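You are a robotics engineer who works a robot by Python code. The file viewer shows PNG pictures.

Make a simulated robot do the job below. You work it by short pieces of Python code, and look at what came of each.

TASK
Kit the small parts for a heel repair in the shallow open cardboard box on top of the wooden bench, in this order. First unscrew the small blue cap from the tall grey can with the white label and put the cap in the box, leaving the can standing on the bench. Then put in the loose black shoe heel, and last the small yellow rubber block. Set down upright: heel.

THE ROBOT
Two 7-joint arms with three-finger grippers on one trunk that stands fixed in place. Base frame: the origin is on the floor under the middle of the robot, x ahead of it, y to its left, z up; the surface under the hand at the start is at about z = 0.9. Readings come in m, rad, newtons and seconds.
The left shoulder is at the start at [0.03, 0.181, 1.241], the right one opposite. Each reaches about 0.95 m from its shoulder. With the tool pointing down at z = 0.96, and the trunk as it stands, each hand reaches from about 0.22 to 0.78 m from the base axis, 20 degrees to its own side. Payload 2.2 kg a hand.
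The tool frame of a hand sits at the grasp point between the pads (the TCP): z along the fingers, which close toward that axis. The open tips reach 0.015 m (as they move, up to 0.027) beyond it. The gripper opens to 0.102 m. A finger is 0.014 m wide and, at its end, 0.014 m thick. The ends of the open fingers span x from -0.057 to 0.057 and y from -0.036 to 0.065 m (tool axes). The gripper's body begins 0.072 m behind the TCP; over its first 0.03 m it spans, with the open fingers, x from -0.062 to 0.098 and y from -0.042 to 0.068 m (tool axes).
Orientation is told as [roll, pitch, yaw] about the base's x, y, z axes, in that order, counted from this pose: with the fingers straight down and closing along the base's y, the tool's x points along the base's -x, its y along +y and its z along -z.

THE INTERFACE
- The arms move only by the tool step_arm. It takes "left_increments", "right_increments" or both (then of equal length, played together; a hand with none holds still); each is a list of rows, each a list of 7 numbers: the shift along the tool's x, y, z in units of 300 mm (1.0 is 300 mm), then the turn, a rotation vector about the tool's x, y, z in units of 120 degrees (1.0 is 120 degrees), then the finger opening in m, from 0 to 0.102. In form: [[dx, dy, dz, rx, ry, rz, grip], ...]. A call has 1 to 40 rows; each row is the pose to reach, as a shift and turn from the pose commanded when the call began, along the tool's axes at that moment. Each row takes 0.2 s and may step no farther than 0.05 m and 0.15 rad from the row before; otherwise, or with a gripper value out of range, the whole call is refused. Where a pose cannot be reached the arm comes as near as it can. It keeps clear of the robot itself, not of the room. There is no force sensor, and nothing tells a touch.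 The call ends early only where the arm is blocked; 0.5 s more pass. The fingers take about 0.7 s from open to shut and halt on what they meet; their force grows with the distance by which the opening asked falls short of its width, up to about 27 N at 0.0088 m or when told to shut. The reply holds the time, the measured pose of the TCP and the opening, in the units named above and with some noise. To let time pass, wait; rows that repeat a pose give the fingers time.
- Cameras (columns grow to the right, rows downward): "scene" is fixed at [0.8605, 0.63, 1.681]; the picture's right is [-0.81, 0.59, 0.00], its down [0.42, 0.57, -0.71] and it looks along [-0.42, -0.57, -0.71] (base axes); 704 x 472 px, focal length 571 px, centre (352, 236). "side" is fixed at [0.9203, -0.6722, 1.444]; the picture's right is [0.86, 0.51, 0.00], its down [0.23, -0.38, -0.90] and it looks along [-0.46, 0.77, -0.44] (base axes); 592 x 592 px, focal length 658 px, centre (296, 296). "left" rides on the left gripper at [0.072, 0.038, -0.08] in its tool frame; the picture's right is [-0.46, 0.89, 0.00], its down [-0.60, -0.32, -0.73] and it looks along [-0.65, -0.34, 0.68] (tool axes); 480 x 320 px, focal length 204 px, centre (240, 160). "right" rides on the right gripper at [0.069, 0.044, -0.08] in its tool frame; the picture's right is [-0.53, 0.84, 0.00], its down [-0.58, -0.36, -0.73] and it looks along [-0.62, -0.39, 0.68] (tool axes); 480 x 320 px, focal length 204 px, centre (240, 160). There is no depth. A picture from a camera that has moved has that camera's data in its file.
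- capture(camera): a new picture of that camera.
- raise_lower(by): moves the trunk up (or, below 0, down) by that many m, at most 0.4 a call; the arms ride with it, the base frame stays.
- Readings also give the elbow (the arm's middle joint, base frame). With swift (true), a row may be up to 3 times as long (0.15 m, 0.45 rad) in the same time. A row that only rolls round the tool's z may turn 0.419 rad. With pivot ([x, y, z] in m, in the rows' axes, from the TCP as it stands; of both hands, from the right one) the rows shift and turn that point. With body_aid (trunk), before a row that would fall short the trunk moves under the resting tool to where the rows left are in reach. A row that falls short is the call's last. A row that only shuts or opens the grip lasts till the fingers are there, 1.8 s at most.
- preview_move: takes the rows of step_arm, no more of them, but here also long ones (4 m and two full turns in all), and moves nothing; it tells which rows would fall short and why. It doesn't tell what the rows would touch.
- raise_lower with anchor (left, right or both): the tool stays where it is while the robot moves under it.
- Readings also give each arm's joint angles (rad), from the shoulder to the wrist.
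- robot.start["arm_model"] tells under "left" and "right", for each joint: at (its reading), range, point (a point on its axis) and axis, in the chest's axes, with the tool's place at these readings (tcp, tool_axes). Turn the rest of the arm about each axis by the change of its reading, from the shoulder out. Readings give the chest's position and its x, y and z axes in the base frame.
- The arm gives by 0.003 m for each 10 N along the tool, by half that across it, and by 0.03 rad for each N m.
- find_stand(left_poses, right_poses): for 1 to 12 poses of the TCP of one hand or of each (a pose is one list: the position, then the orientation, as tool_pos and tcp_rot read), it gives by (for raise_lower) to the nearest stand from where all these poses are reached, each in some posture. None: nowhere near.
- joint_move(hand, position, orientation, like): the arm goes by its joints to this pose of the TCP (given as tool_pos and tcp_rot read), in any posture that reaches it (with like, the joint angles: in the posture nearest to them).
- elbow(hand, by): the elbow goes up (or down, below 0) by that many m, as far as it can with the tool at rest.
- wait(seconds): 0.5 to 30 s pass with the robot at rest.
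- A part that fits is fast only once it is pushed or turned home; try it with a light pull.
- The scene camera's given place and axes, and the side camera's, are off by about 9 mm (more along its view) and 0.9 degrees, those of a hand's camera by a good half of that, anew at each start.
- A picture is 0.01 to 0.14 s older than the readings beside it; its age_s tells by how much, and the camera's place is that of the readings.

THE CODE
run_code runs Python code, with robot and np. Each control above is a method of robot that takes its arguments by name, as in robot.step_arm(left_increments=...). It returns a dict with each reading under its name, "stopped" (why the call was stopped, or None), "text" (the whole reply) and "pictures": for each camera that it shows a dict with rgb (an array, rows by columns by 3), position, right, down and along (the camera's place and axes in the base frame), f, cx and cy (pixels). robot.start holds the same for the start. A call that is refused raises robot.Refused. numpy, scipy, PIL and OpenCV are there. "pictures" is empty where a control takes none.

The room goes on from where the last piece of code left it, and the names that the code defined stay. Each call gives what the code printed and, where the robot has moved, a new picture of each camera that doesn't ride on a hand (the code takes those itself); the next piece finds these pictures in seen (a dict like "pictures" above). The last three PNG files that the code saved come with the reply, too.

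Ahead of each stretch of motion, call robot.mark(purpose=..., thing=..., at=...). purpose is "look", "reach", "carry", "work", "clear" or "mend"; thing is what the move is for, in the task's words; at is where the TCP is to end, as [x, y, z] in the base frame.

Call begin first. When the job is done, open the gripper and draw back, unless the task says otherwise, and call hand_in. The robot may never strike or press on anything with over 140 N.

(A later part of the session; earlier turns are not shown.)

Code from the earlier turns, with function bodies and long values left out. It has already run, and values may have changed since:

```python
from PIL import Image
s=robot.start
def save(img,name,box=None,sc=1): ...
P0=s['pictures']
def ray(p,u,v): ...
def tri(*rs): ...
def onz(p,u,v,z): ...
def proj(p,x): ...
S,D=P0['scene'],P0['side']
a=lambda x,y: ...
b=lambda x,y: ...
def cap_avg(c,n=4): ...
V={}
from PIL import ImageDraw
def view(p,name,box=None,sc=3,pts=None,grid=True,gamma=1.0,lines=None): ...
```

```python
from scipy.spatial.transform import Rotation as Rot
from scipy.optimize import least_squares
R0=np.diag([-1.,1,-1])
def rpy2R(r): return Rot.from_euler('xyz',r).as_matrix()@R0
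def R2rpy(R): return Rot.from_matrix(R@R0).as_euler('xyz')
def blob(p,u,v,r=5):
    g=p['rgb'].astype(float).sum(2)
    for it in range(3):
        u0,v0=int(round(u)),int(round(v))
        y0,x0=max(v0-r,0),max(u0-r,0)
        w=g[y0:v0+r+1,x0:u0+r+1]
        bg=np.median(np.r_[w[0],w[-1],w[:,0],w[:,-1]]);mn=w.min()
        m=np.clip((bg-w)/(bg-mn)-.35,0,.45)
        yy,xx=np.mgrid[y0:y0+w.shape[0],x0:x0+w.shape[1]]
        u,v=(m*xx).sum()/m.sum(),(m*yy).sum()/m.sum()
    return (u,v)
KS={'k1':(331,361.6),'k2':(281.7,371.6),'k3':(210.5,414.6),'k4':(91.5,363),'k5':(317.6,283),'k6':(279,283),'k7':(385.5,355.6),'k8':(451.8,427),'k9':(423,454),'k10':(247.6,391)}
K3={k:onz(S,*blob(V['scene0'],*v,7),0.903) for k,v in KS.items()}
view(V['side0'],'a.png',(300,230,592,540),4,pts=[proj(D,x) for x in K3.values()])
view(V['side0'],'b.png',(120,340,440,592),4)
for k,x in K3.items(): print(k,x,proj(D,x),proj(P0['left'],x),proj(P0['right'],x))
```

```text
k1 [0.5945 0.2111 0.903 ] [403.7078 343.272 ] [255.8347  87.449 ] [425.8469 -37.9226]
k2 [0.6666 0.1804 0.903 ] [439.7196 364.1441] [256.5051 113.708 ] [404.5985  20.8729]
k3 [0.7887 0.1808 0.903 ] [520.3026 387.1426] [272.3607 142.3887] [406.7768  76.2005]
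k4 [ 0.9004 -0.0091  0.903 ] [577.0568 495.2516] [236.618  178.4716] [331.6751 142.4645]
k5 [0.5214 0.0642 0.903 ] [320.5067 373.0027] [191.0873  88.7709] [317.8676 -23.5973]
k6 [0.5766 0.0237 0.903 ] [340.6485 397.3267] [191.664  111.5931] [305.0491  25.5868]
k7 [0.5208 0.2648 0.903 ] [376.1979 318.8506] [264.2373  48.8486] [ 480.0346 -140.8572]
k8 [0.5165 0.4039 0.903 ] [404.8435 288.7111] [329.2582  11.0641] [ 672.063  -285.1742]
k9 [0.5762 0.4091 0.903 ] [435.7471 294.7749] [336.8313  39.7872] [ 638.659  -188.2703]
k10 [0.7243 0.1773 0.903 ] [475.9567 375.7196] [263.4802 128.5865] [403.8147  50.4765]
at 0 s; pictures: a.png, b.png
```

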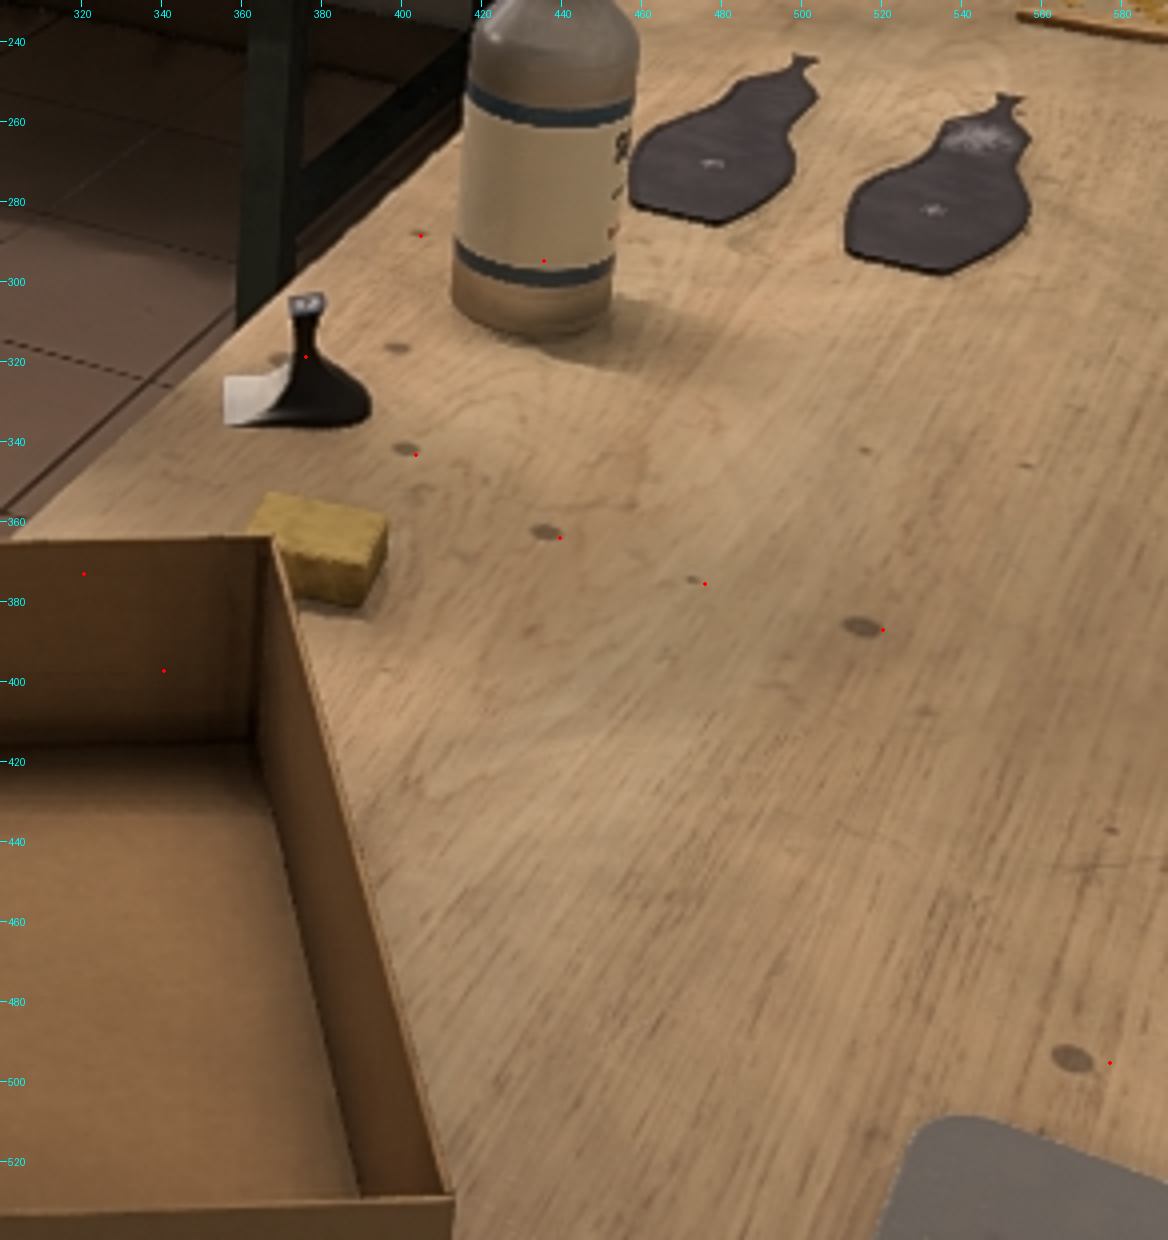

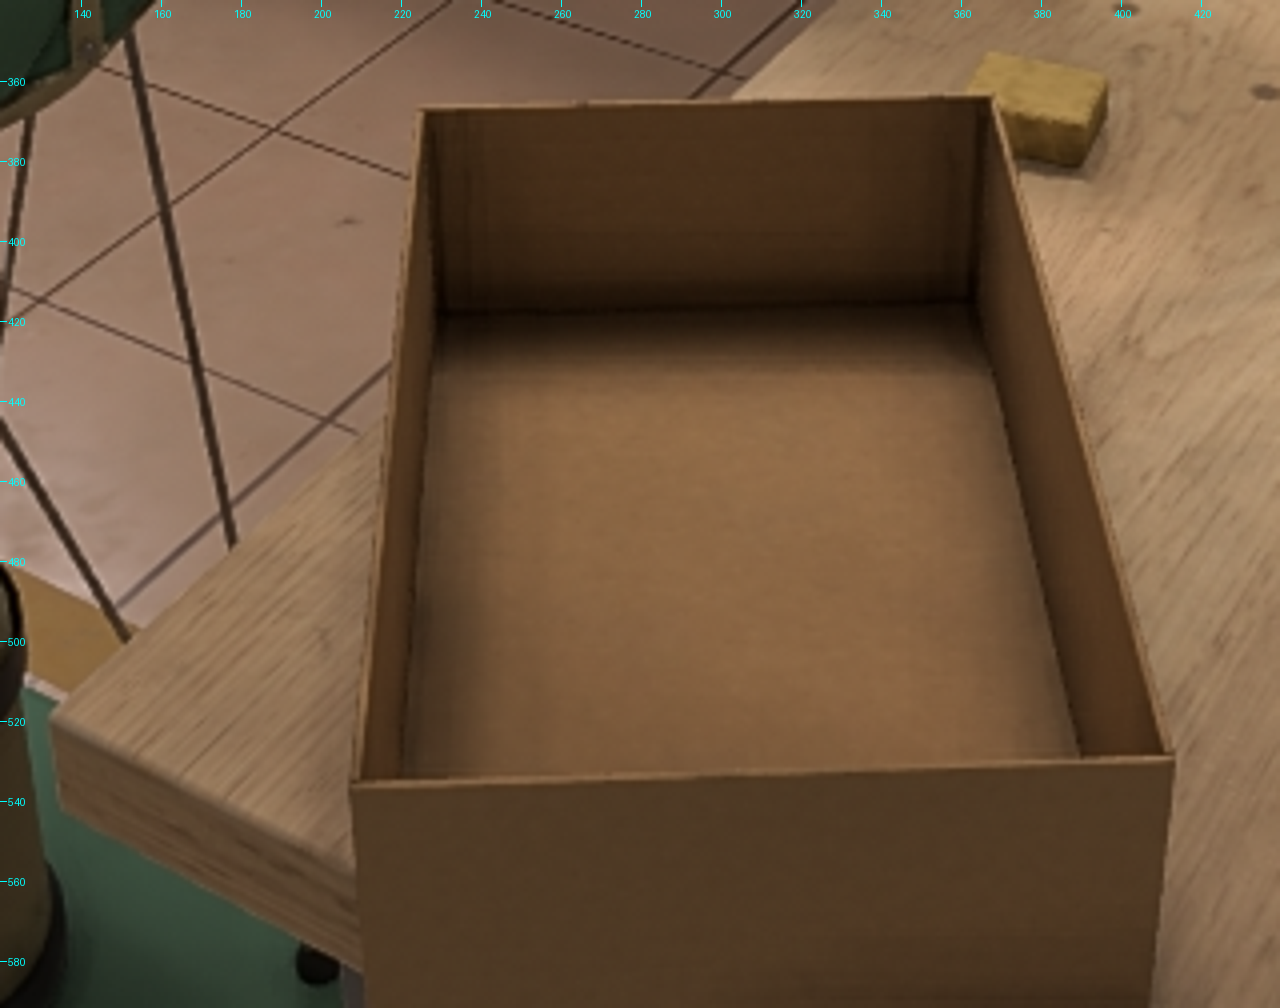

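```python
for k,p in V.items():
    p['L']=(np.array(s['left_tool_pos']),rpy2R(s['left_tcp_rot']),.100);p['R']=(np.array(s['right_tool_pos']),rpy2R(s['right_tcp_rot']),.100)
Z=lambda box,sc:(lambda x,y:(box[0]+(x+.5)/sc-.5,box[1]+(y+.5)/sc-.5))
OB=[] # view, name, u,v,sigma
def ob(vn,n,uv,sg=.7): OB.append((vn,n,uv[0],uv[1],sg))
for k,v in KS.items():
    if k!='k7': ob('scene0',k,blob(V['scene0'],*v,7),.3)
ob('scene0','k7',(385.5,355.6),.8)
for k,v in {'k1':(401,342),'k2':(436,362.6),'k3':(514.6,386.4),'k4':(567.5,494),'k8':(404.3,288),'k10':(472.6,374.5),'k11':(399,316.5)}.items(): ob('side0',k,blob(V['side0'],*v,7 if k in('k3','k4') else 5),.3)
for k,v in {'k1':(254.4,82),'k2':(254.4,108.6),'k3':(269.2,137.8),'k4':(232.6,173.5),'k5':(189.5,82),'k6':(189.6,105.3),'k7':(258.6,44.4),'k8':(329.5,6.8),'k9':(336.4,35.6),'k10':(261.4,124),'k11':(280,52.6)}.items(): ob('left0',k,blob(V['left0'],*v,5 if k=='k7' else 4),.3)
for k,v in {'k2':(411.8,15),'k3':(411.8,72.6),'k4':(333,140),'k6':(311,18.4),'k10':(410.3,46.4)}.items(): ob('right0',k,blob(V['right0'],*v,6),.3)
zs=Z((0,140),3);zd=Z((120,340),4);zl=Z((100,0),5);zr=Z((140,0),4)
for n,q in dict(b1=(458,51),b2=(853,142),b3=(714,353),b4=(277,237),b3l=(734,448),b2l=(864,238),f1=(487,147)).items(): ob('scene0',n,zs(*q))
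for n,q in dict(b1=(350,786),b2=(419,108),b3=(993,96),b4=(1175,760),f3=(974,299),f2=(438,315)).items(): ob('side0',n,zd(*q))
for n,q in dict(b1=(33,889),b3=(447,713),b4=(320,965),b3l=(474,618),f1=(88,803)).items(): ob('left0',n,zl(*q))
for n,q in dict(b1=(157,589),b2=(311,87),b3=(712,286),b4=(433,668),b3l=(677,215),b2l=(329,36),f1=(203,512),f4=(432,586)).items(): ob('right0',n,zr(*q))
ob('scene0','cap',a(755,427));ob('side0','cap',b(560,107));ob('left0','cap',zl(1212,458),1.)
ob('scene0','heel',a(566,263));ob('side0','heel',b(234,579));ob('left0','heel',zl(756,350))
FT=[('side0','R',330,(191.6,159.6)),('side0','R',210,(265.0,172.6)),('side0','L',210,(346.6,86)),
('scene0','L',210,(406.8,129.6)),('scene0','L',90,(491,149)),('scene0','L',330,(467.6,100.4)),('scene0','R',210,(230.6,70.1)),('scene0','R',90,(290.4,83.2))]
# finger silhouette points in the hand cameras
SIL=[('left0','L',90,zl(*q)) for q in[(1085,570),(1130,665),(1195,805),(1240,540),(1265,580),(1315,672)]]+[('left0','L',210,zl(*q)) for q in[(597,1000),(593,1090),(682,1000),(683,1090)]]+[('left0','L',330,zl(*q)) for q in[(200,540),(100,690),(10,820),(60,452),(0,530)]]
SIL+=[('right0','R',90,zr(*q)) for q in[(775,425),(835,525),(895,625),(880,325),(945,400),(1005,485)]]+[('right0','R',210,zr(*q)) for q in[(382,800),(380,870),(453,800),(455,870)]]
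def cam(p,c):
    M=np.c_[p['right'],p['down'],p['along']]
    U,_,Vt=np.linalg.svd(M);M=U@Vt
    M2=M@Rot.from_rotvec(c[3:6]).as_matrix()
    q=dict(p);q.update(position=p['position']+M@c[:3],right=M2[:,0],down=M2[:,1],along=M2[:,2]);return q
CN=['scene','side','left','right']
def fing(P,a_,z=.015):
    r=P[2]/2+.007;return P[0]+P[1]@np.array([r*np.cos(np.radians(a_)),r*np.sin(np.radians(a_)),z])
def BA(verbose=True):
    global C,PT,ZT,CV
    names=sorted({o[1] for o in OB})
    init={}
    for n in names:
        rs=[ray(V[o[0]],o[2],o[3]) for o in OB if o[1]==n]
        o=[o for o in OB if o[1]==n][0]
        init[n]=tri(*rs)[0] if len(rs)>1 else onz(V[o[0]],o[2],o[3],.9)
    hv=[k for k in V if V[k]['cam'] in('left','right')]
    x0=np.r_[np.zeros(24),.9,np.concatenate([init[n] for n in names]),np.zeros(6*len(hv))]
    nn=25+3*len(names)
    def unpack(x):
        C={c:x[6*i:6*i+6] for i,c in enumerate(CN)}
        PT={n:x[25+3*i:28+3*i] for i,n in enumerate(names)}
        CV={k:cam(p,C[p['cam']]+(x[nn+6*hv.index(k):][:6] if k in hv else 0)) for k,p in V.items()}
        return C,PT,CV
    def f(x,split=False):
        C,PT,CV=unpack(x);r=[]
        for o in OB: r+=list((proj(CV[o[0]],PT[o[1]])-o[2:4])/o[4])
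        n1=len(r)
        for vn,h,a_,uv in FT: r+=list((proj(CV[vn],fing(V[vn][h],a_))-uv)/1.)
        n2=len(r)
        for vn,h,a_,uv in SIL:
            o,d=ray(cam(V[vn],C[V[vn]['cam']]),*uv);n=np.cross(d,V[vn][h][1][:,2]);n/=np.linalg.norm(n)
            r.append((abs((fing(V[vn][h],a_)-o)@n)-.007)/.0006)
        n3=len(r)
        for c in CN:
            k=1 if c in('scene','side') else .6
            r+=list(C[c]/(k*np.array([.005,.005,.009,.009,.009,.009])))
        for n in names:
            if n[0]=='k' or n in('b3l','b2l'): r.append((PT[n][2]-x[24])/.0003)
            if n in('f2','f3','f4'): r.append((PT[n][2]-PT['f1'][2])/.0003)
        r+=list(x[nn:]/np.tile([.0004]*3+[.002]*3,len(hv)))
        r=np.array(r)
        return (r[:n1].reshape(-1,2),r[n1:n2],r[n2:n3]) if split else r
    R=least_squares(f,x0,loss='soft_l1',f_scale=2,x_scale=.01)
    C,PT,CV=unpack(R.x);ZT=R.x[24]
    if verbose:
        r1,r2,r3=f(R.x,True)
        print('rms',r1.std(),'big',[(o[0],o[1],e.round(1)) for o,e in zip(OB,r1) if abs(e).max()>2.5]);print('ft',r2.round(1));print('sil',r3.round(1))
        print(C);print('ZT',ZT)
        for n in names:
            if n[0]!='k':print(n,PT[n])
BA()
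```

```text
rms 0.5239171843192324 big []
ft [ 1.1 -0.1 -0.1 -0.6 -0.5  0.8  0.6 -0.5 -0.1 -0.   0.3  0.7 -0.2 -0.3
 -0.9 -0.1]
sil [-0.8 -1.3 -1.6 -0.9 -0.9 -1.7 -0.3 -0.9 -0.8 -0.4  0.1 -1.4 -2.6 -1.4
 -1.8  0.1 -0.6 -1.1  0.1  0.3 -0.8 -0.1 -0.1 -0.5 -0.8]
{'scene': array([ 0.0049,  0.0013, -0.0015, -0.0052,  0.004 ,  0.0131]), 'side': array([ 0.0071,  0.0002,  0.0017,  0.0004, -0.0004, -0.0034]), 'left': array([ 0.0051,  0.0005, -0.0044, -0.0149,  0.0122, -0.0057]), 'right': array([ 0.0001,  0.0023,  0.0013, -0.0026, -0.0023, -0.0048])}
ZT 0.9022681641909011
b1 [ 0.6323 -0.333   0.9856]
b2 [ 0.4747 -0.0963  0.9862]
b2l [ 0.4746 -0.0963  0.9023]
b3 [0.6292 0.0081 0.985 ]
b3l [0.6298 0.0092 0.9023]
b4 [ 0.7887 -0.2288  0.9851]
cap [0.5895 0.3704 1.0811]
f1 [ 0.6367 -0.318   0.915 ]
f2 [ 0.4863 -0.1062  0.915 ]
f3 [ 0.6336 -0.0063  0.915 ]
f4 [ 0.7768 -0.2219  0.915 ]
heel [0.5405 0.2322 0.9496]
at 0 s; pictures: none, as the robot has not moved
```

```python
def circ(c,z,r,n=48): return [np.array([c[0]+r*np.cos(t),c[1]+r*np.sin(t),z]) for t in np.linspace(0,2*np.pi,n+1)]
cc=PT['cap'][:2]
prof=[(ZT+.003,.0355),(1.03,.0355),(1.080,.0175),(1.064,.0175)]
for nm,vn,box,sc in[('a.png','scene0',(350,340,450,472),8),('b.png','side0',(400,195,480,325),8),('c.png','left0',(290,25,365,115),10)]:
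    view(V[vn],nm,box,sc,lines=[[proj(CV[vn],x) for x in circ(cc,z,r)] for z,r in prof])
```

```text
at 0 s; pictures: a.png, b.png, c.png
```

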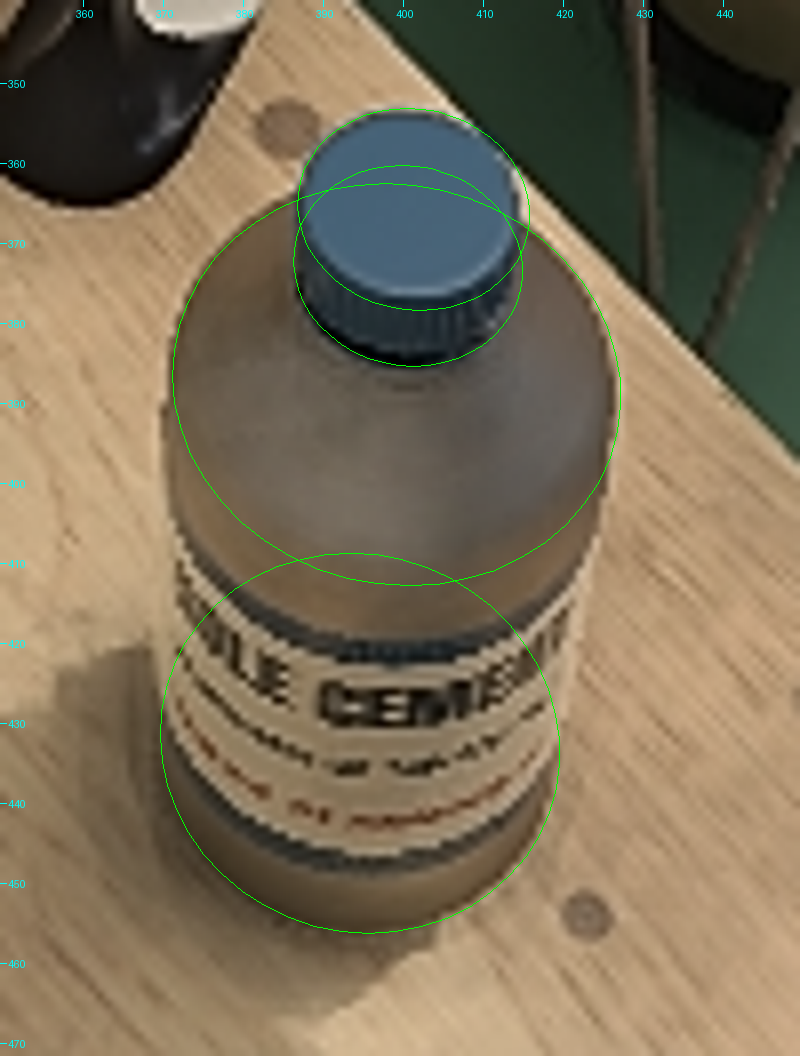

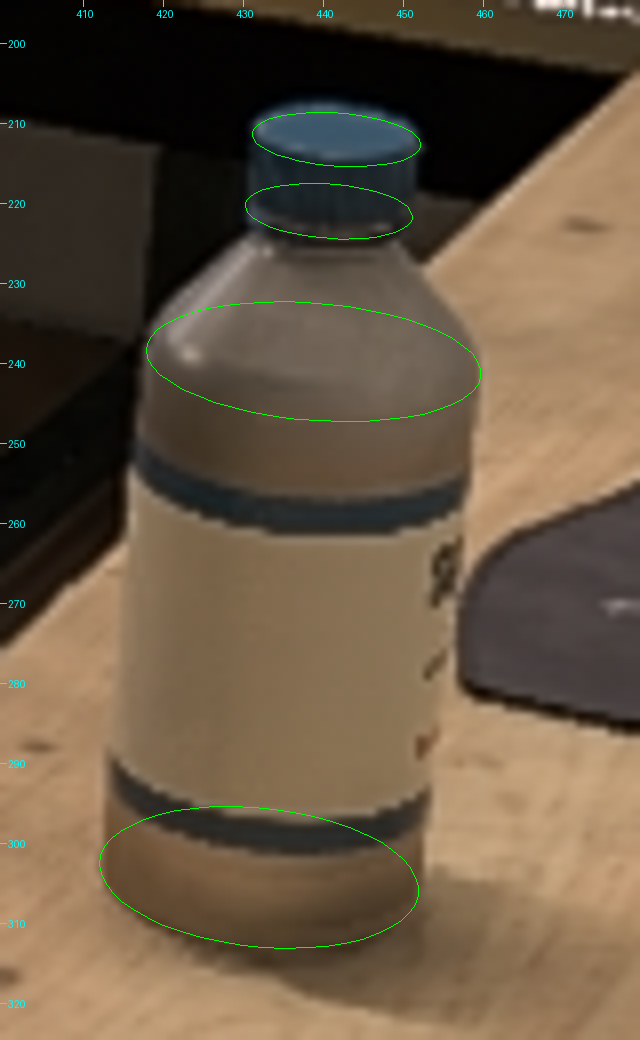

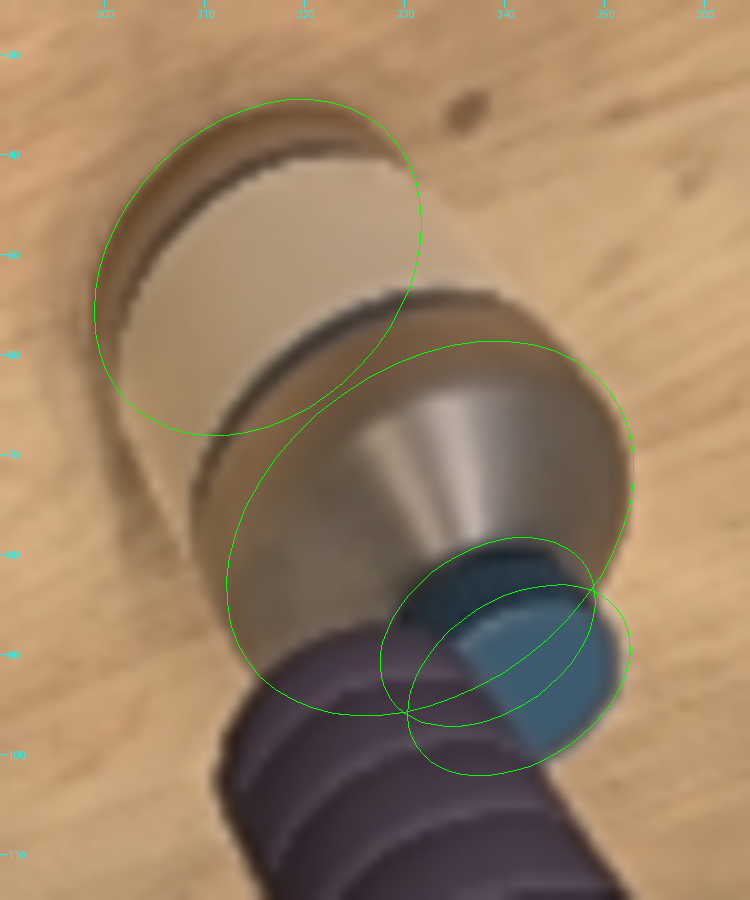

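```python
from scipy.spatial.transform import Slerp
CMD={'left':[np.array(s['left_tool_pos']),rpy2R([0,0,0]),.100],'right':[np.array(s['right_tool_pos']),rpy2R([0,0,0]),.100]}
def Rz(a): return Rot.from_euler('z',a).as_matrix()
def down(yaw_deg): return Rz(np.radians(yaw_deg))@R0
def slant(psi,th):
    psi,th=np.radians([psi,th])
    z=np.array([np.cos(th)*np.cos(psi),np.cos(th)*np.sin(psi),-np.sin(th)])
    y=np.array([-np.sin(th)*np.cos(psi),-np.sin(th)*np.sin(psi),-np.cos(th)])
    return np.c_[np.cross(y,z),y,z]
def rows(h,poses):
    p0,Rc,_=CMD[h];out=[];prev=np.zeros(3)
    for p,R,g in poses:
        rv=Rot.from_matrix(Rc.T@R).as_rotvec();n=np.linalg.norm(rv)
        if n>1e-9:
            rv=min([rv,rv*(n-2*np.pi)/n,rv*(n+2*np.pi)/n],key=lambda q:np.linalg.norm(q-prev))
        prev=rv
        out.append([float(x) for x in np.r_[Rc.T@(p-p0)/.3,rv/np.radians(120),g]])
    return out
def ease(n,a=.25,b=.25):
    t=(np.arange(n*20)+.5)/(n*20);v=np.minimum(1,np.minimum(t/max(a,1e-6),(1-t)/max(b,1e-6)))
    c=np.cumsum(v);return (c/c[-1])[19::20]
def curve(pts,rad=.05):
    pts=[np.array(p,float) for p in pts];o=[pts[0]]
    for i in range(1,len(pts)-1):
        A,B,Cc=pts[i-1:i+2];r=rad[i-1] if np.ndim(rad) else rad
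        la,lc=np.linalg.norm(A-B),np.linalg.norm(Cc-B)
        a_=B+(A-B)/la*min(r,la*(1 if i==1 else .5));c_=B+(Cc-B)/lc*min(r,lc*(1 if i==len(pts)-2 else .5))
        o+=[(1-t)**2*a_+2*t*(1-t)*B+t*t*c_ for t in np.linspace(0,1,20)]
    o.append(pts[-1]);o=np.array(o);L=np.r_[0,np.cumsum(np.linalg.norm(np.diff(o,axis=0),axis=1))]
    return lambda u:np.array([np.interp(u*L[-1],L,o[:,k]) for k in range(3)])
def sub(u,a,b): return float(np.clip((u-a)/(b-a),0,1))
def check(h,poses):
    P=[CMD[h]]+list(poses)
    return (round(max(np.linalg.norm(P[i+1][0]-P[i][0]) for i in range(len(poses))),4),round(max(Rot.from_matrix(P[i][1].T@P[i+1][1]).magnitude() for i in range(len(poses))),4))
LAST=dict(s)
def go(left=None,right=None,**kw):
    global LAST
    A={h+'_increments':rows(h,P) for h,P in(('left',left),('right',right)) if P}
    r=robot.step_arm(**A,**kw)
    for h,P in(('left',left),('right',right)):
        if P: CMD[h]=[np.array(P[-1][0]),P[-1][1],P[-1][2]]
    LAST=r;print(r['text'])
    for h in('left','right'):
        print(h,'err',np.array(r[h+'_tool_pos'])-CMD[h][0],Rot.from_matrix(rpy2R(r[h+'_tcp_rot'])@CMD[h][1].T).as_rotvec())
    return r
def pv(left=None,right=None):
    A={h+'_increments':rows(h,P) for h,P in(('left',left),('right',right)) if P}
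    r=robot.preview_move(**A);print(r['text']);return r
AM=s['arm_model']
def FK(h,q,rd=None):
    rd=rd or LAST;m=AM[h];Rm=np.eye(3);t=np.zeros(3);pts=[]
    for i in range(7):
        ax=np.array(m['axis'][i]);ax/=np.linalg.norm(ax);pt=np.array(m['point'][i]);pts.append(Rm@pt+t)
        Ri=Rot.from_rotvec(ax*(q[i]-m['at'][i])).as_matrix()
        t=t+Rm@(pt-Ri@pt);Rm=Rm@Ri
    Cx=np.array(rd['chest axes']).T;cp=np.array(rd['chest position'])
    return cp+Cx@(Rm@np.array(m['tcp'])+t),Cx@Rm@np.array(m['tool_axes']).T,[cp+Cx@p for p in pts]
def IK(h,p,R,q0):
    def f(q):
        a_,b_,_=FK(h,q);return np.r_[(a_-p)*100,Rot.from_matrix(b_@R.T).as_rotvec()*30,(q-q0)*.05]
    return least_squares(f,np.array(q0,float)).x
def track(h,poses,q=None):
    q=np.array(LAST[h+'_joint angles']) if q is None else q;o=[]
    for p,R,g in poses: q=IK(h,p,R,q);o.append(q)
    return np.array(o)
can=np.array([.589,.3705])
PSI,TH=48,42
Rr=slant(PSI,TH)
pr=np.r_[can,.988]-Rr@np.array([0,-.0245,.011])
pre_r=pr-Rr[:,2]*.085
print(pr,pre_r,R2rpy(Rr))
N=28
def plan1(yawL):
    cl=curve([CMD['left'][0],np.r_[can,1.22],np.r_[can,1.135]],.12)
    cr=curve([CMD['right'][0],pre_r-Rr[:,2]*.08,pre_r],.12)
    sl=Slerp([0,1],Rot.from_matrix([CMD['right'][1],Rr]))
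    L=[(cl(u),down(yawL*u),.1-.04*sub(u,.4,.9)) for u in ease(N,.2,.2)]
    Rt=[(cr(u),sl(sub(u,0,.92)).as_matrix(),.102) for u in ease(N,.2,.3)]
    return L,Rt
L,Rt=plan1(-160)
print(check('left',L),check('right',Rt))
print(track('left',L)[-1]);q=track('right',Rt+[(pr,Rr,.1)]);print(q[::4]);print(FK('right',q[-1])[2])
r=pv(L,Rt+[]);print(r.keys())
```

```text
[0.5726 0.3522 0.9772] [0.5303 0.3053 1.034 ] [-0.8378  0.      2.4086]
(np.float64(0.0127), 0.1247) (np.float64(0.0212), 0.1281)
[ 0.2363  0.5501  0.1135  1.3215 -0.3829  1.1021 -2.8634]
[[-0.4054  0.2625  0.2725  1.5148 -0.3423  1.2493  0.5291]
 [-0.4918  0.2596  0.3211  1.5699 -0.439   1.1061  0.4343]
 [-0.6244  0.2789  0.4141  1.6434 -0.6607  0.8373  0.3   ]
 [-0.713   0.3258  0.5268  1.6555 -0.9903  0.5829  0.2465]
 [-0.7476  0.3707  0.7206  1.5328 -1.468   0.3789  0.2878]
 [-0.7135  0.419   1.015   1.1913 -1.9796  0.1896  0.3031]
 [-0.6904  0.5463  1.0871  0.9587 -2.1187  0.1098  0.2744]
 [-0.6747  0.9925  0.7733  0.8139 -2.0676  0.0964  0.2096]]
[array([ 0.03  , -0.1223,  1.0839]), array([ 0.03  , -0.1798,  1.2412]), array([ 0.1524, -0.1229,  1.3709]), array([0.2901, 0.0058, 1.3395]), array([0.3612, 0.0844, 1.2901]), array([0.459 , 0.2261, 1.1301]), array([0.4938, 0.2647, 1.0833])]
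every row is in reach
dict_keys(['stopped', 'text', 'every row is in reach', 'pictures'])
at 0 s; pictures: scene, side
```

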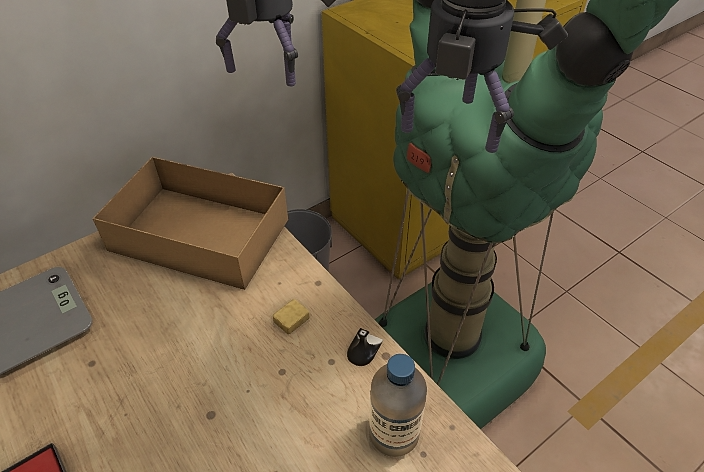

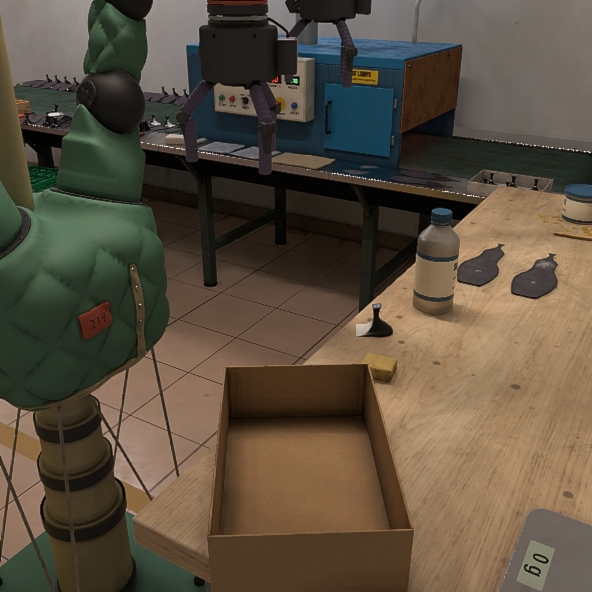

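```python
for PSI in(60,70,80):
    Rr=slant(PSI,TH)
    pr=np.r_[can,.988]-Rr@np.array([0,-.0245,.011]);pre_r=pr-Rr[:,2]*.085
    L,Rt=plan1(-161)
    q=track('right',Rt+[(pr,Rr,.1)]);print(PSI,check('right',Rt));print(q[::7]);print(np.array(FK('right',q[-1])[2])[3:])
print(track('left',L+[(np.r_[can,1.093],down(-161),.06)])[-1])
```

```text
60 (np.float64(0.0206), 0.1379)
[[-0.405   0.2624  0.2725  1.5148 -0.3421  1.2487  0.5279]
 [-0.568   0.2607  0.3896  1.6373 -0.584   0.8585  0.2486]
 [-0.6527  0.3309  0.614   1.6191 -1.1803  0.3368  0.0579]
 [-0.5873  0.4772  1.0092  1.0839 -1.7974 -0.0826 -0.2178]
 [-0.607   1.033   0.6727  0.856  -1.881  -0.1012 -0.1751]]
[[ 0.3102 -0.0083  1.339 ]
 [ 0.3861  0.0658  1.2897]
 [ 0.4918  0.2022  1.1301]
 [ 0.5179  0.2472  1.0833]]
70 (np.float64(0.0204), 0.1461)
[[-0.4048  0.2623  0.2725  1.5148 -0.342   1.2482  0.5268]
 [-0.5442  0.2568  0.3872  1.6393 -0.5641  0.8216  0.1749]
 [-0.5798  0.3696  0.5443  1.6409 -1.0266  0.2261 -0.2326]
 [-0.5088  0.8203  0.3438  1.4833 -1.6599 -0.2278 -0.5476]
 [-0.5578  1.2671  0.1563  1.175  -1.8721 -0.2405 -0.3492]]
[[ 0.3434 -0.0118  1.3513]
 [ 0.4195  0.0585  1.2971]
 [ 0.5225  0.1879  1.1301]
 [ 0.5404  0.2368  1.0833]]
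80 (np.float64(0.0203), 0.1544)
[[-0.4045  0.2623  0.2725  1.5147 -0.3418  1.2478  0.5258]
 [-0.5198  0.2566  0.3829  1.6375 -0.5351  0.787   0.0939]
 [-0.5102  0.5067  0.3102  1.7418 -0.5768  0.1357 -0.8117]
 [-0.4474  0.6118  0.9701  0.8147  0.7697  0.5068 -3.111 ]
 [-0.5175  1.1122  0.7326  0.5319  0.7419  0.5173 -3.0837]]
[[ 0.3235 -0.0213  1.2944]
 [ 0.414   0.0454  1.2618]
 [ 0.5554  0.1791  1.1301]
 [ 0.5644  0.2303  1.0833]]
[ 0.2605  0.5829  0.1464  1.3363 -0.3995  1.0193 -2.8688]
at 0 s; pictures: none, as the robot has not moved
```

```python
N=25
for PSI in(25,38,32):
    Rr=slant(PSI,TH)
    pr=np.r_[can,.988]-Rr@np.array([0,-.0245,.011]);pre_r=pr-Rr[:,2]*.085
    L,Rt=plan1(-161)
    q=track('right',Rt+[(pr,Rr,.1)]);print(PSI,check('right',Rt),check('left',L));print(q[::5]);print(np.array(FK('right',q[-1])[2])[3:])
pc=np.r_[can,1.093]
Lx=L+[(pc,down(-161),.06)]+[(pc,down(-161+330*k/6),.02) for k in range(1,7)]
Rx=Rt+[(pr,Rr,.102)]*7
r=pv(Lx,Rx)
```

```text
25 (np.float64(0.0255), 0.1226) (np.float64(0.0142), 0.1405)
[[-0.4071  0.2629  0.273   1.515  -0.3434  1.2492  0.5309]
 [-0.5839  0.2902  0.3557  1.5821 -0.5286  1.0559  0.4678]
 [-0.7965  0.3976  0.4769  1.5922 -0.8848  0.8175  0.4435]
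 [-0.9289  0.5614  0.6051  1.4801 -1.3577  0.6504  0.4655]
 [-0.9031  0.7714  0.6878  1.2534 -1.8117  0.5268  0.4541]
 [-0.8093  1.1564  0.5147  0.9632 -1.7719  0.4682  0.3137]]
[[0.2741 0.0543 1.3467]
 [0.3341 0.1403 1.2948]
 [0.4129 0.2884 1.1301]
 [0.4601 0.3103 1.0833]]
38 (np.float64(0.0244), 0.1343) (np.float64(0.0142), 0.1405)
[[-0.4067  0.2626  0.273   1.5153 -0.3433  1.2484  0.5293]
 [-0.5674  0.2733  0.3589  1.598  -0.5283  1.0194  0.4145]
 [-0.747   0.3448  0.4964  1.6377 -0.917   0.7083  0.3456]
 [-0.8323  0.4512  0.7013  1.5035 -1.5153  0.4784  0.4031]
 [-0.7856  0.6104  0.8908  1.1802 -2.0713  0.3158  0.4381]
 [-0.7344  1.0554  0.6466  0.9246 -1.9892  0.2699  0.305 ]]
[[0.285  0.0261 1.3484]
 [0.35   0.1078 1.2957]
 [0.4359 0.2509 1.1301]
 [0.4769 0.2828 1.0833]]
32 (np.float64(0.0249), 0.1289) (np.float64(0.0142), 0.1405)
[[-0.4069  0.2627  0.273   1.5151 -0.3434  1.2488  0.53  ]
 [-0.5753  0.2805  0.3577  1.5914 -0.529   1.0363  0.4398]
 [-0.7713  0.3672  0.4884  1.619  -0.9045  0.759   0.3941]
 [-0.8797  0.5003  0.6549  1.5013 -1.4462  0.5589  0.4383]
 [-0.8417  0.6855  0.7859  1.2353 -1.9597  0.4189  0.4556]
 [-0.7698  1.0999  0.5812  0.9562 -1.8936  0.364   0.3148]]
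[[0.2804 0.0391 1.3493]
 [0.3427 0.1227 1.2963]
 [0.4242 0.2675 1.1301]
 [0.4684 0.295  1.0833]]
every row is in reach
at 0 s; pictures: scene, side
```

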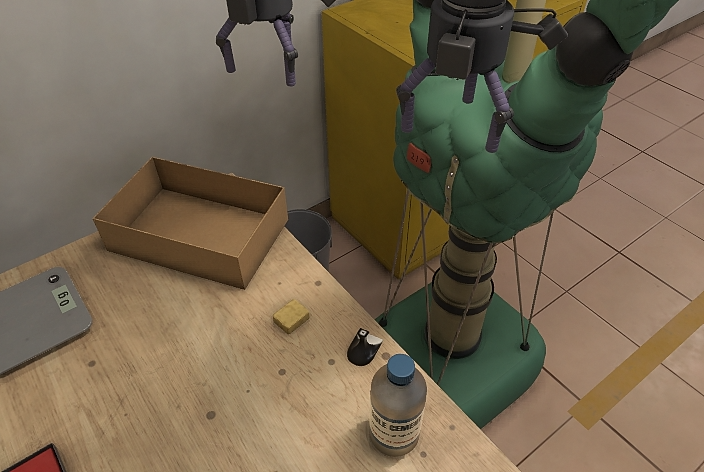

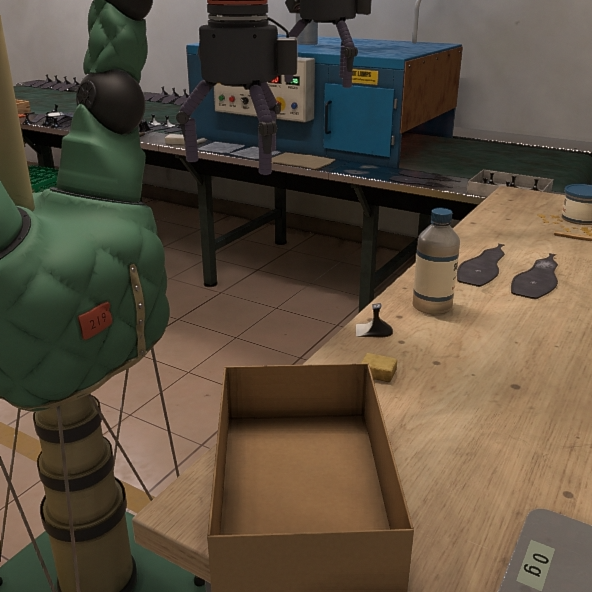

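```python
PSI=35;Rr=slant(PSI,TH)
pr=np.r_[can,.988]-Rr@np.array([0,-.0245,.011]);pre_r=pr-Rr[:,2]*.085
L,Rt=plan1(-161)
def segd(A,B):
    a_=np.array([A[0]-A[1][:,2]*t for t in np.linspace(0,.23,12)]);b_=np.array([B[0]-B[1][:,2]*t for t in np.linspace(0,.23,12)])
    return np.linalg.norm(a_[:,None]-b_[None],axis=2).min()
dm=min(segd(A,B) for A,B in zip(L,Rt));print(dm)
def snap(tag,cams=('left','right'),n=3):
    for c in cams:
        p=cap_avg(c,n)
        for h,k in(('left','L'),('right','R')): p[k]=(np.array(LAST[h+'_tool_pos']),rpy2R(LAST[h+'_tcp_rot']),LAST[h+'_opening'])
        V[c+tag]=p;CV[c+tag]=cam(p,C[c])
if dm>.12:
    robot.mark(purpose='reach',thing='blue cap on the grey can (right hand to hold the can)',at=[float(x) for x in pc])
    go(L,Rt)
    snap('1',('left','right','scene','side'))
    prof=[(ZT+.003,.0355),(1.03,.0355),(1.082,.017),(1.065,.017)]
    for nm,vn in(('a.png','left1'),('b.png','right1')):
        view(V[vn],nm,None,3,pts=[proj(CV[vn],x) for x in PT.values()],lines=[[proj(CV[vn],x) for x in circ(can,z,r)] for z,r in prof])
```

```text
0.13376314867720945
t: 6.6
left_tool_pos: [0.5889, 0.3685, 1.1375]
left_tcp_rot: [0.003, -0.002, -2.806]
left_opening: 0.0584
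left_joint angles: [0.232, 0.524, 0.136, 1.319, -0.38, 1.108, -2.878]
left_elbow: [0.2641, 0.3309, 1.4948]
right_tool_pos: [0.5154, 0.3182, 1.0338]
right_tcp_rot: [-0.84, 0.0, 2.176]
right_opening: 0.0996
right_joint angles: [-0.808, 0.707, 0.838, 1.143, -2.016, 0.368, 0.445]
right_elbow: [0.2447, -0.0057, 1.4197]
left joints allow a turn about the tool's z of: [0.0, -5.76]
right joints allow a turn about the tool's z of: [3.491, -3.665]
trunk travel left (down, up): [-0.325, 0.215]
chest position: [0.0048, 0.0022, 1.2384]
chest axes: [[1.0, 0.0, -0.0031], [0.0, 1.0, -0.002], [0.0031, 0.002, 1.0]]
left err [-0.0001 -0.002   0.0025] [-0.0035  0.0009  0.004 ]
right err [-0.0017 -0.002  -0.0002] [ 0.0013 -0.0018 -0.0057]
at 7 s; pictures: scene, side, a.png, b.png
```

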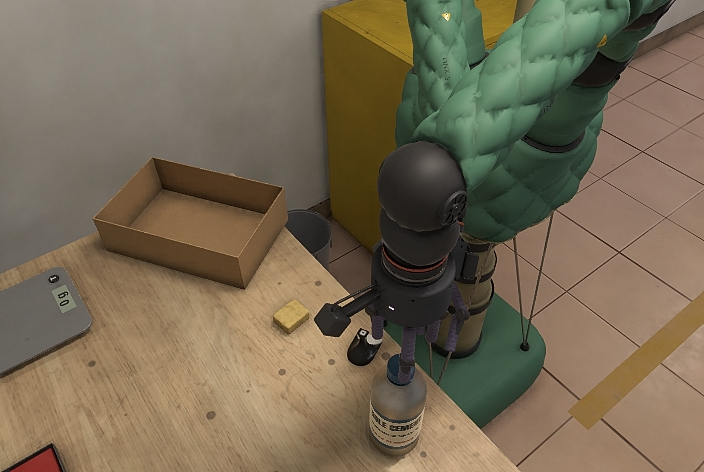

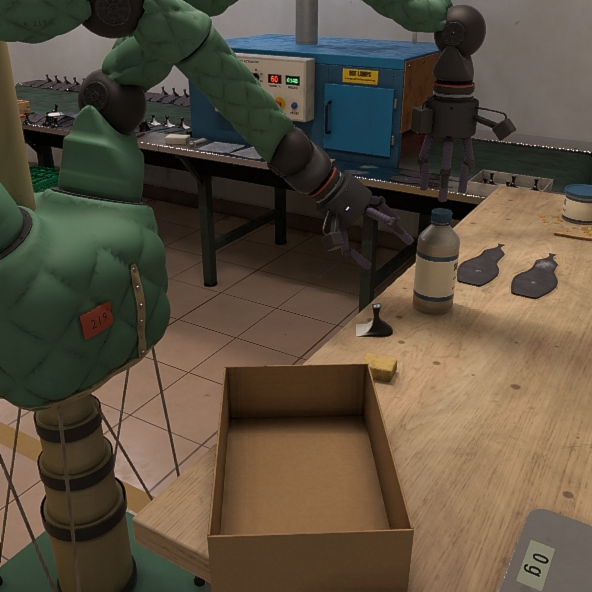

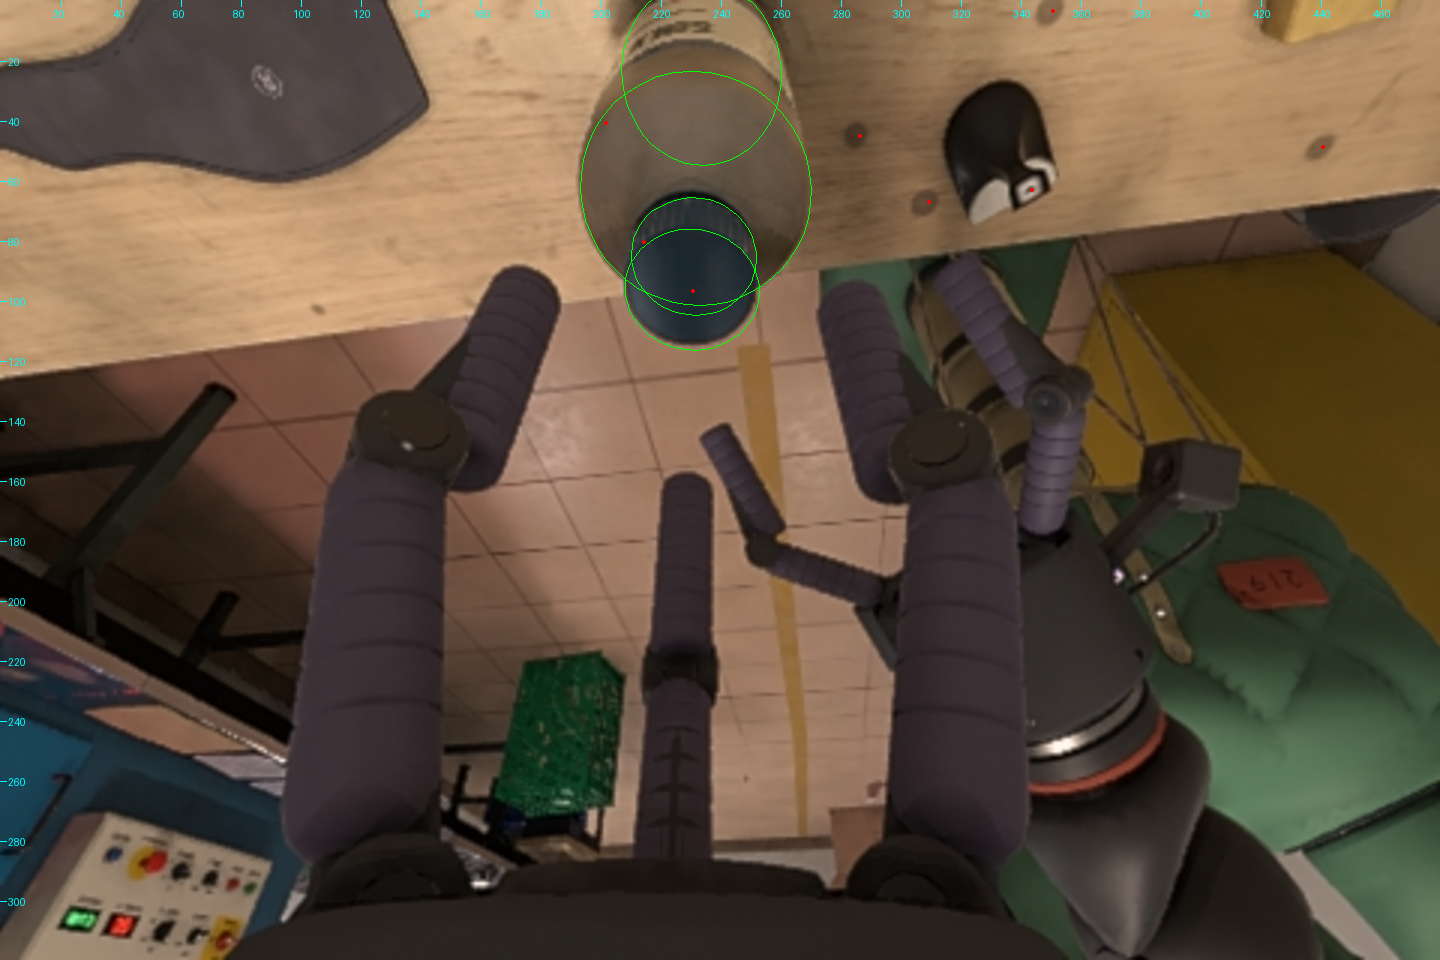

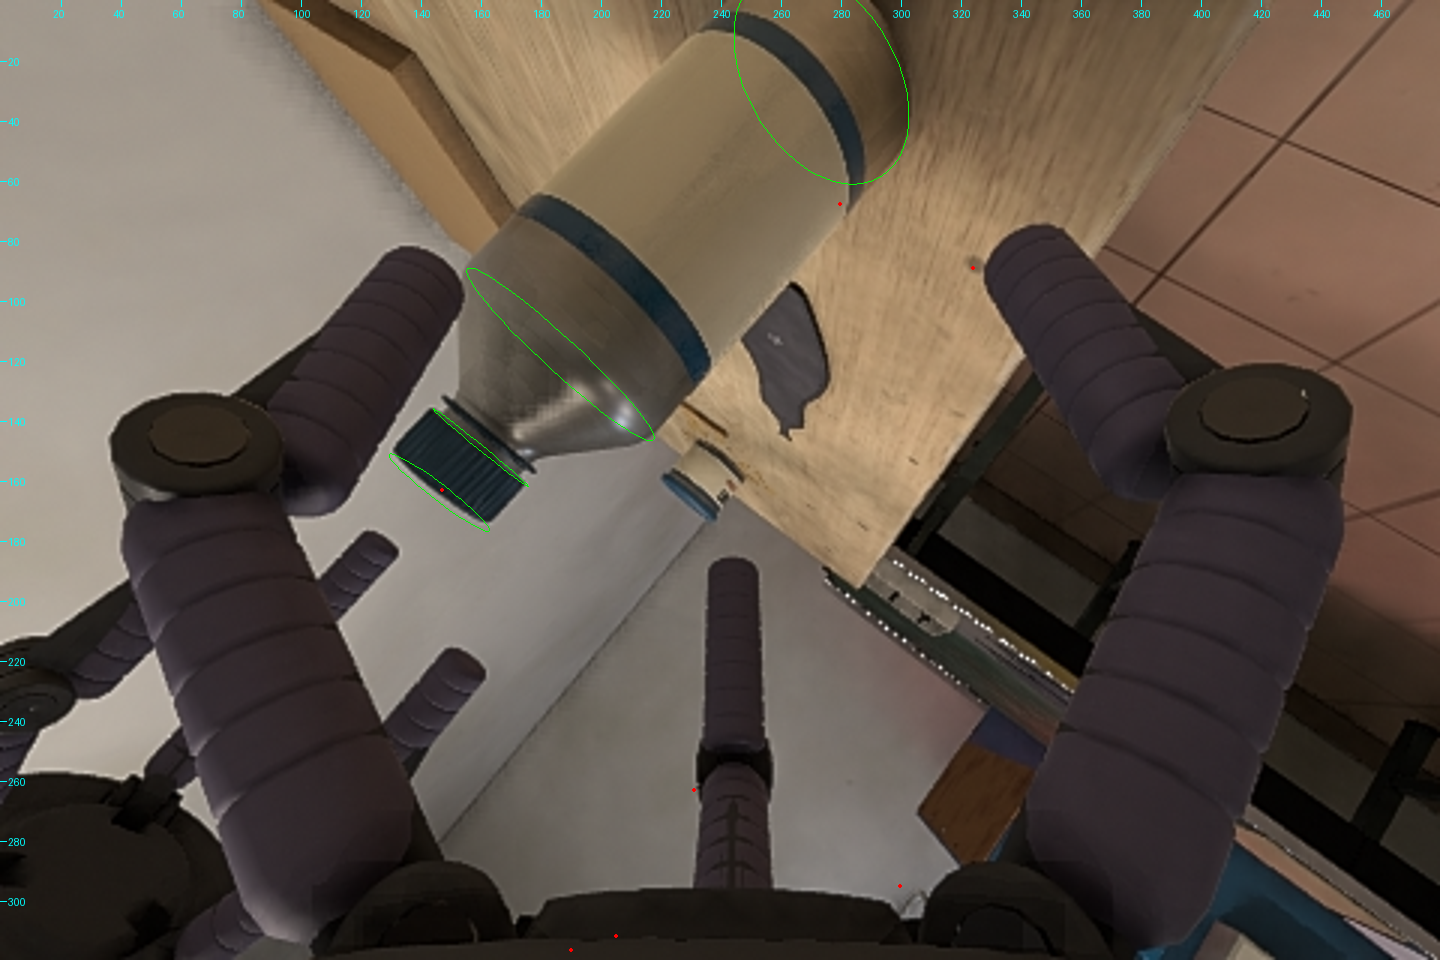

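```python
for k,v in {'k11':(285,44.6),'k7':(308,67.6),'k5':(439.5,49)}.items(): ob('left1',k,blob(V['left1'],*v,7),.35)
ob('left1','heel',(343,63),.6)
ob('right1','k8',blob(V['right1'],324,87.7,4),.5)
z3=Z((0,0),3)
SIL+=[('left1','L',210,z3(*q)) for q in[(660,520),(655,620),(712,520),(712,620)]]
SIL+=[('right1','R',210,z3(*q)) for q in[(708,600),(705,720),(759,600),(763,720)]]
FT+=[('right1','L',210,z3(462,663))][:0]
OB=[o for o in OB if o[1] not in('f1','f2','f3','f4') ]+[o for o in OB if o[1]=='f1' and o[0]!='right0']
BA()
view(V['left1'],'a.png',(180,40,285,130),9,gamma=.6,lines=[[proj(CV['left1'],x) for x in circ(can,z,r)] for z,r in [(1.03,.0355),(1.081,.017),(1.064,.017)]])
view(V['right1'],'b.png',(120,80,230,190),9,gamma=.6,lines=[[proj(CV['right1'],x) for x in circ(can,z,r)] for z,r in [(1.03,.0355),(1.081,.017),(1.064,.017),(1.060,.017)]])
view(V['left1'],'c.png',(300,15,370,85),12,gamma=.6)
```

```text
rms 0.5451315932167048 big []
ft [ 1.4 -0.3 -0.3 -1.2 -0.6  0.2  0.5 -0.7 -0.5 -0.1  0.   0.8  0.2 -0.8
 -0.7 -0.5]
sil [-1.4 -1.8 -2.2 -0.4 -0.4 -1.2 -1.  -1.7 -0.1  0.4  0.6 -0.7 -1.9 -1.9
 -2.3  0.3 -0.5 -1.   0.1  0.4 -0.6  0.7  0.6 -1.2 -1.4  1.7  0.5 -3.6
 -3.2 -1.2 -1.2 -0.3 -0.6]
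{'scene': array([ 0.0047,  0.0019, -0.0033, -0.0054,  0.0047,  0.0107]), 'side': array([ 0.0097,  0.0007, -0.002 , -0.0008, -0.0041, -0.0005]), 'left': array([ 0.0056,  0.0006, -0.0043, -0.0127,  0.0118, -0.0075]), 'right': array([-0.0004, -0.    ,  0.0027, -0.0037, -0.0027, -0.0082])}
ZT 0.8988018135026395
b1 [ 0.6323 -0.3344  0.9833]
b2 [ 0.474  -0.0972  0.9843]
b2l [ 0.4742 -0.0976  0.8988]
b3 [0.6289 0.0076 0.9825]
b3l [0.6295 0.0084 0.8989]
b4 [ 0.7895 -0.2296  0.9824]
cap [0.5888 0.3708 1.0788]
f1 [ 0.6351 -0.3288  0.9048]
heel [0.5394 0.2318 0.947 ]
at 7 s; pictures: a.png, b.png, c.png
```

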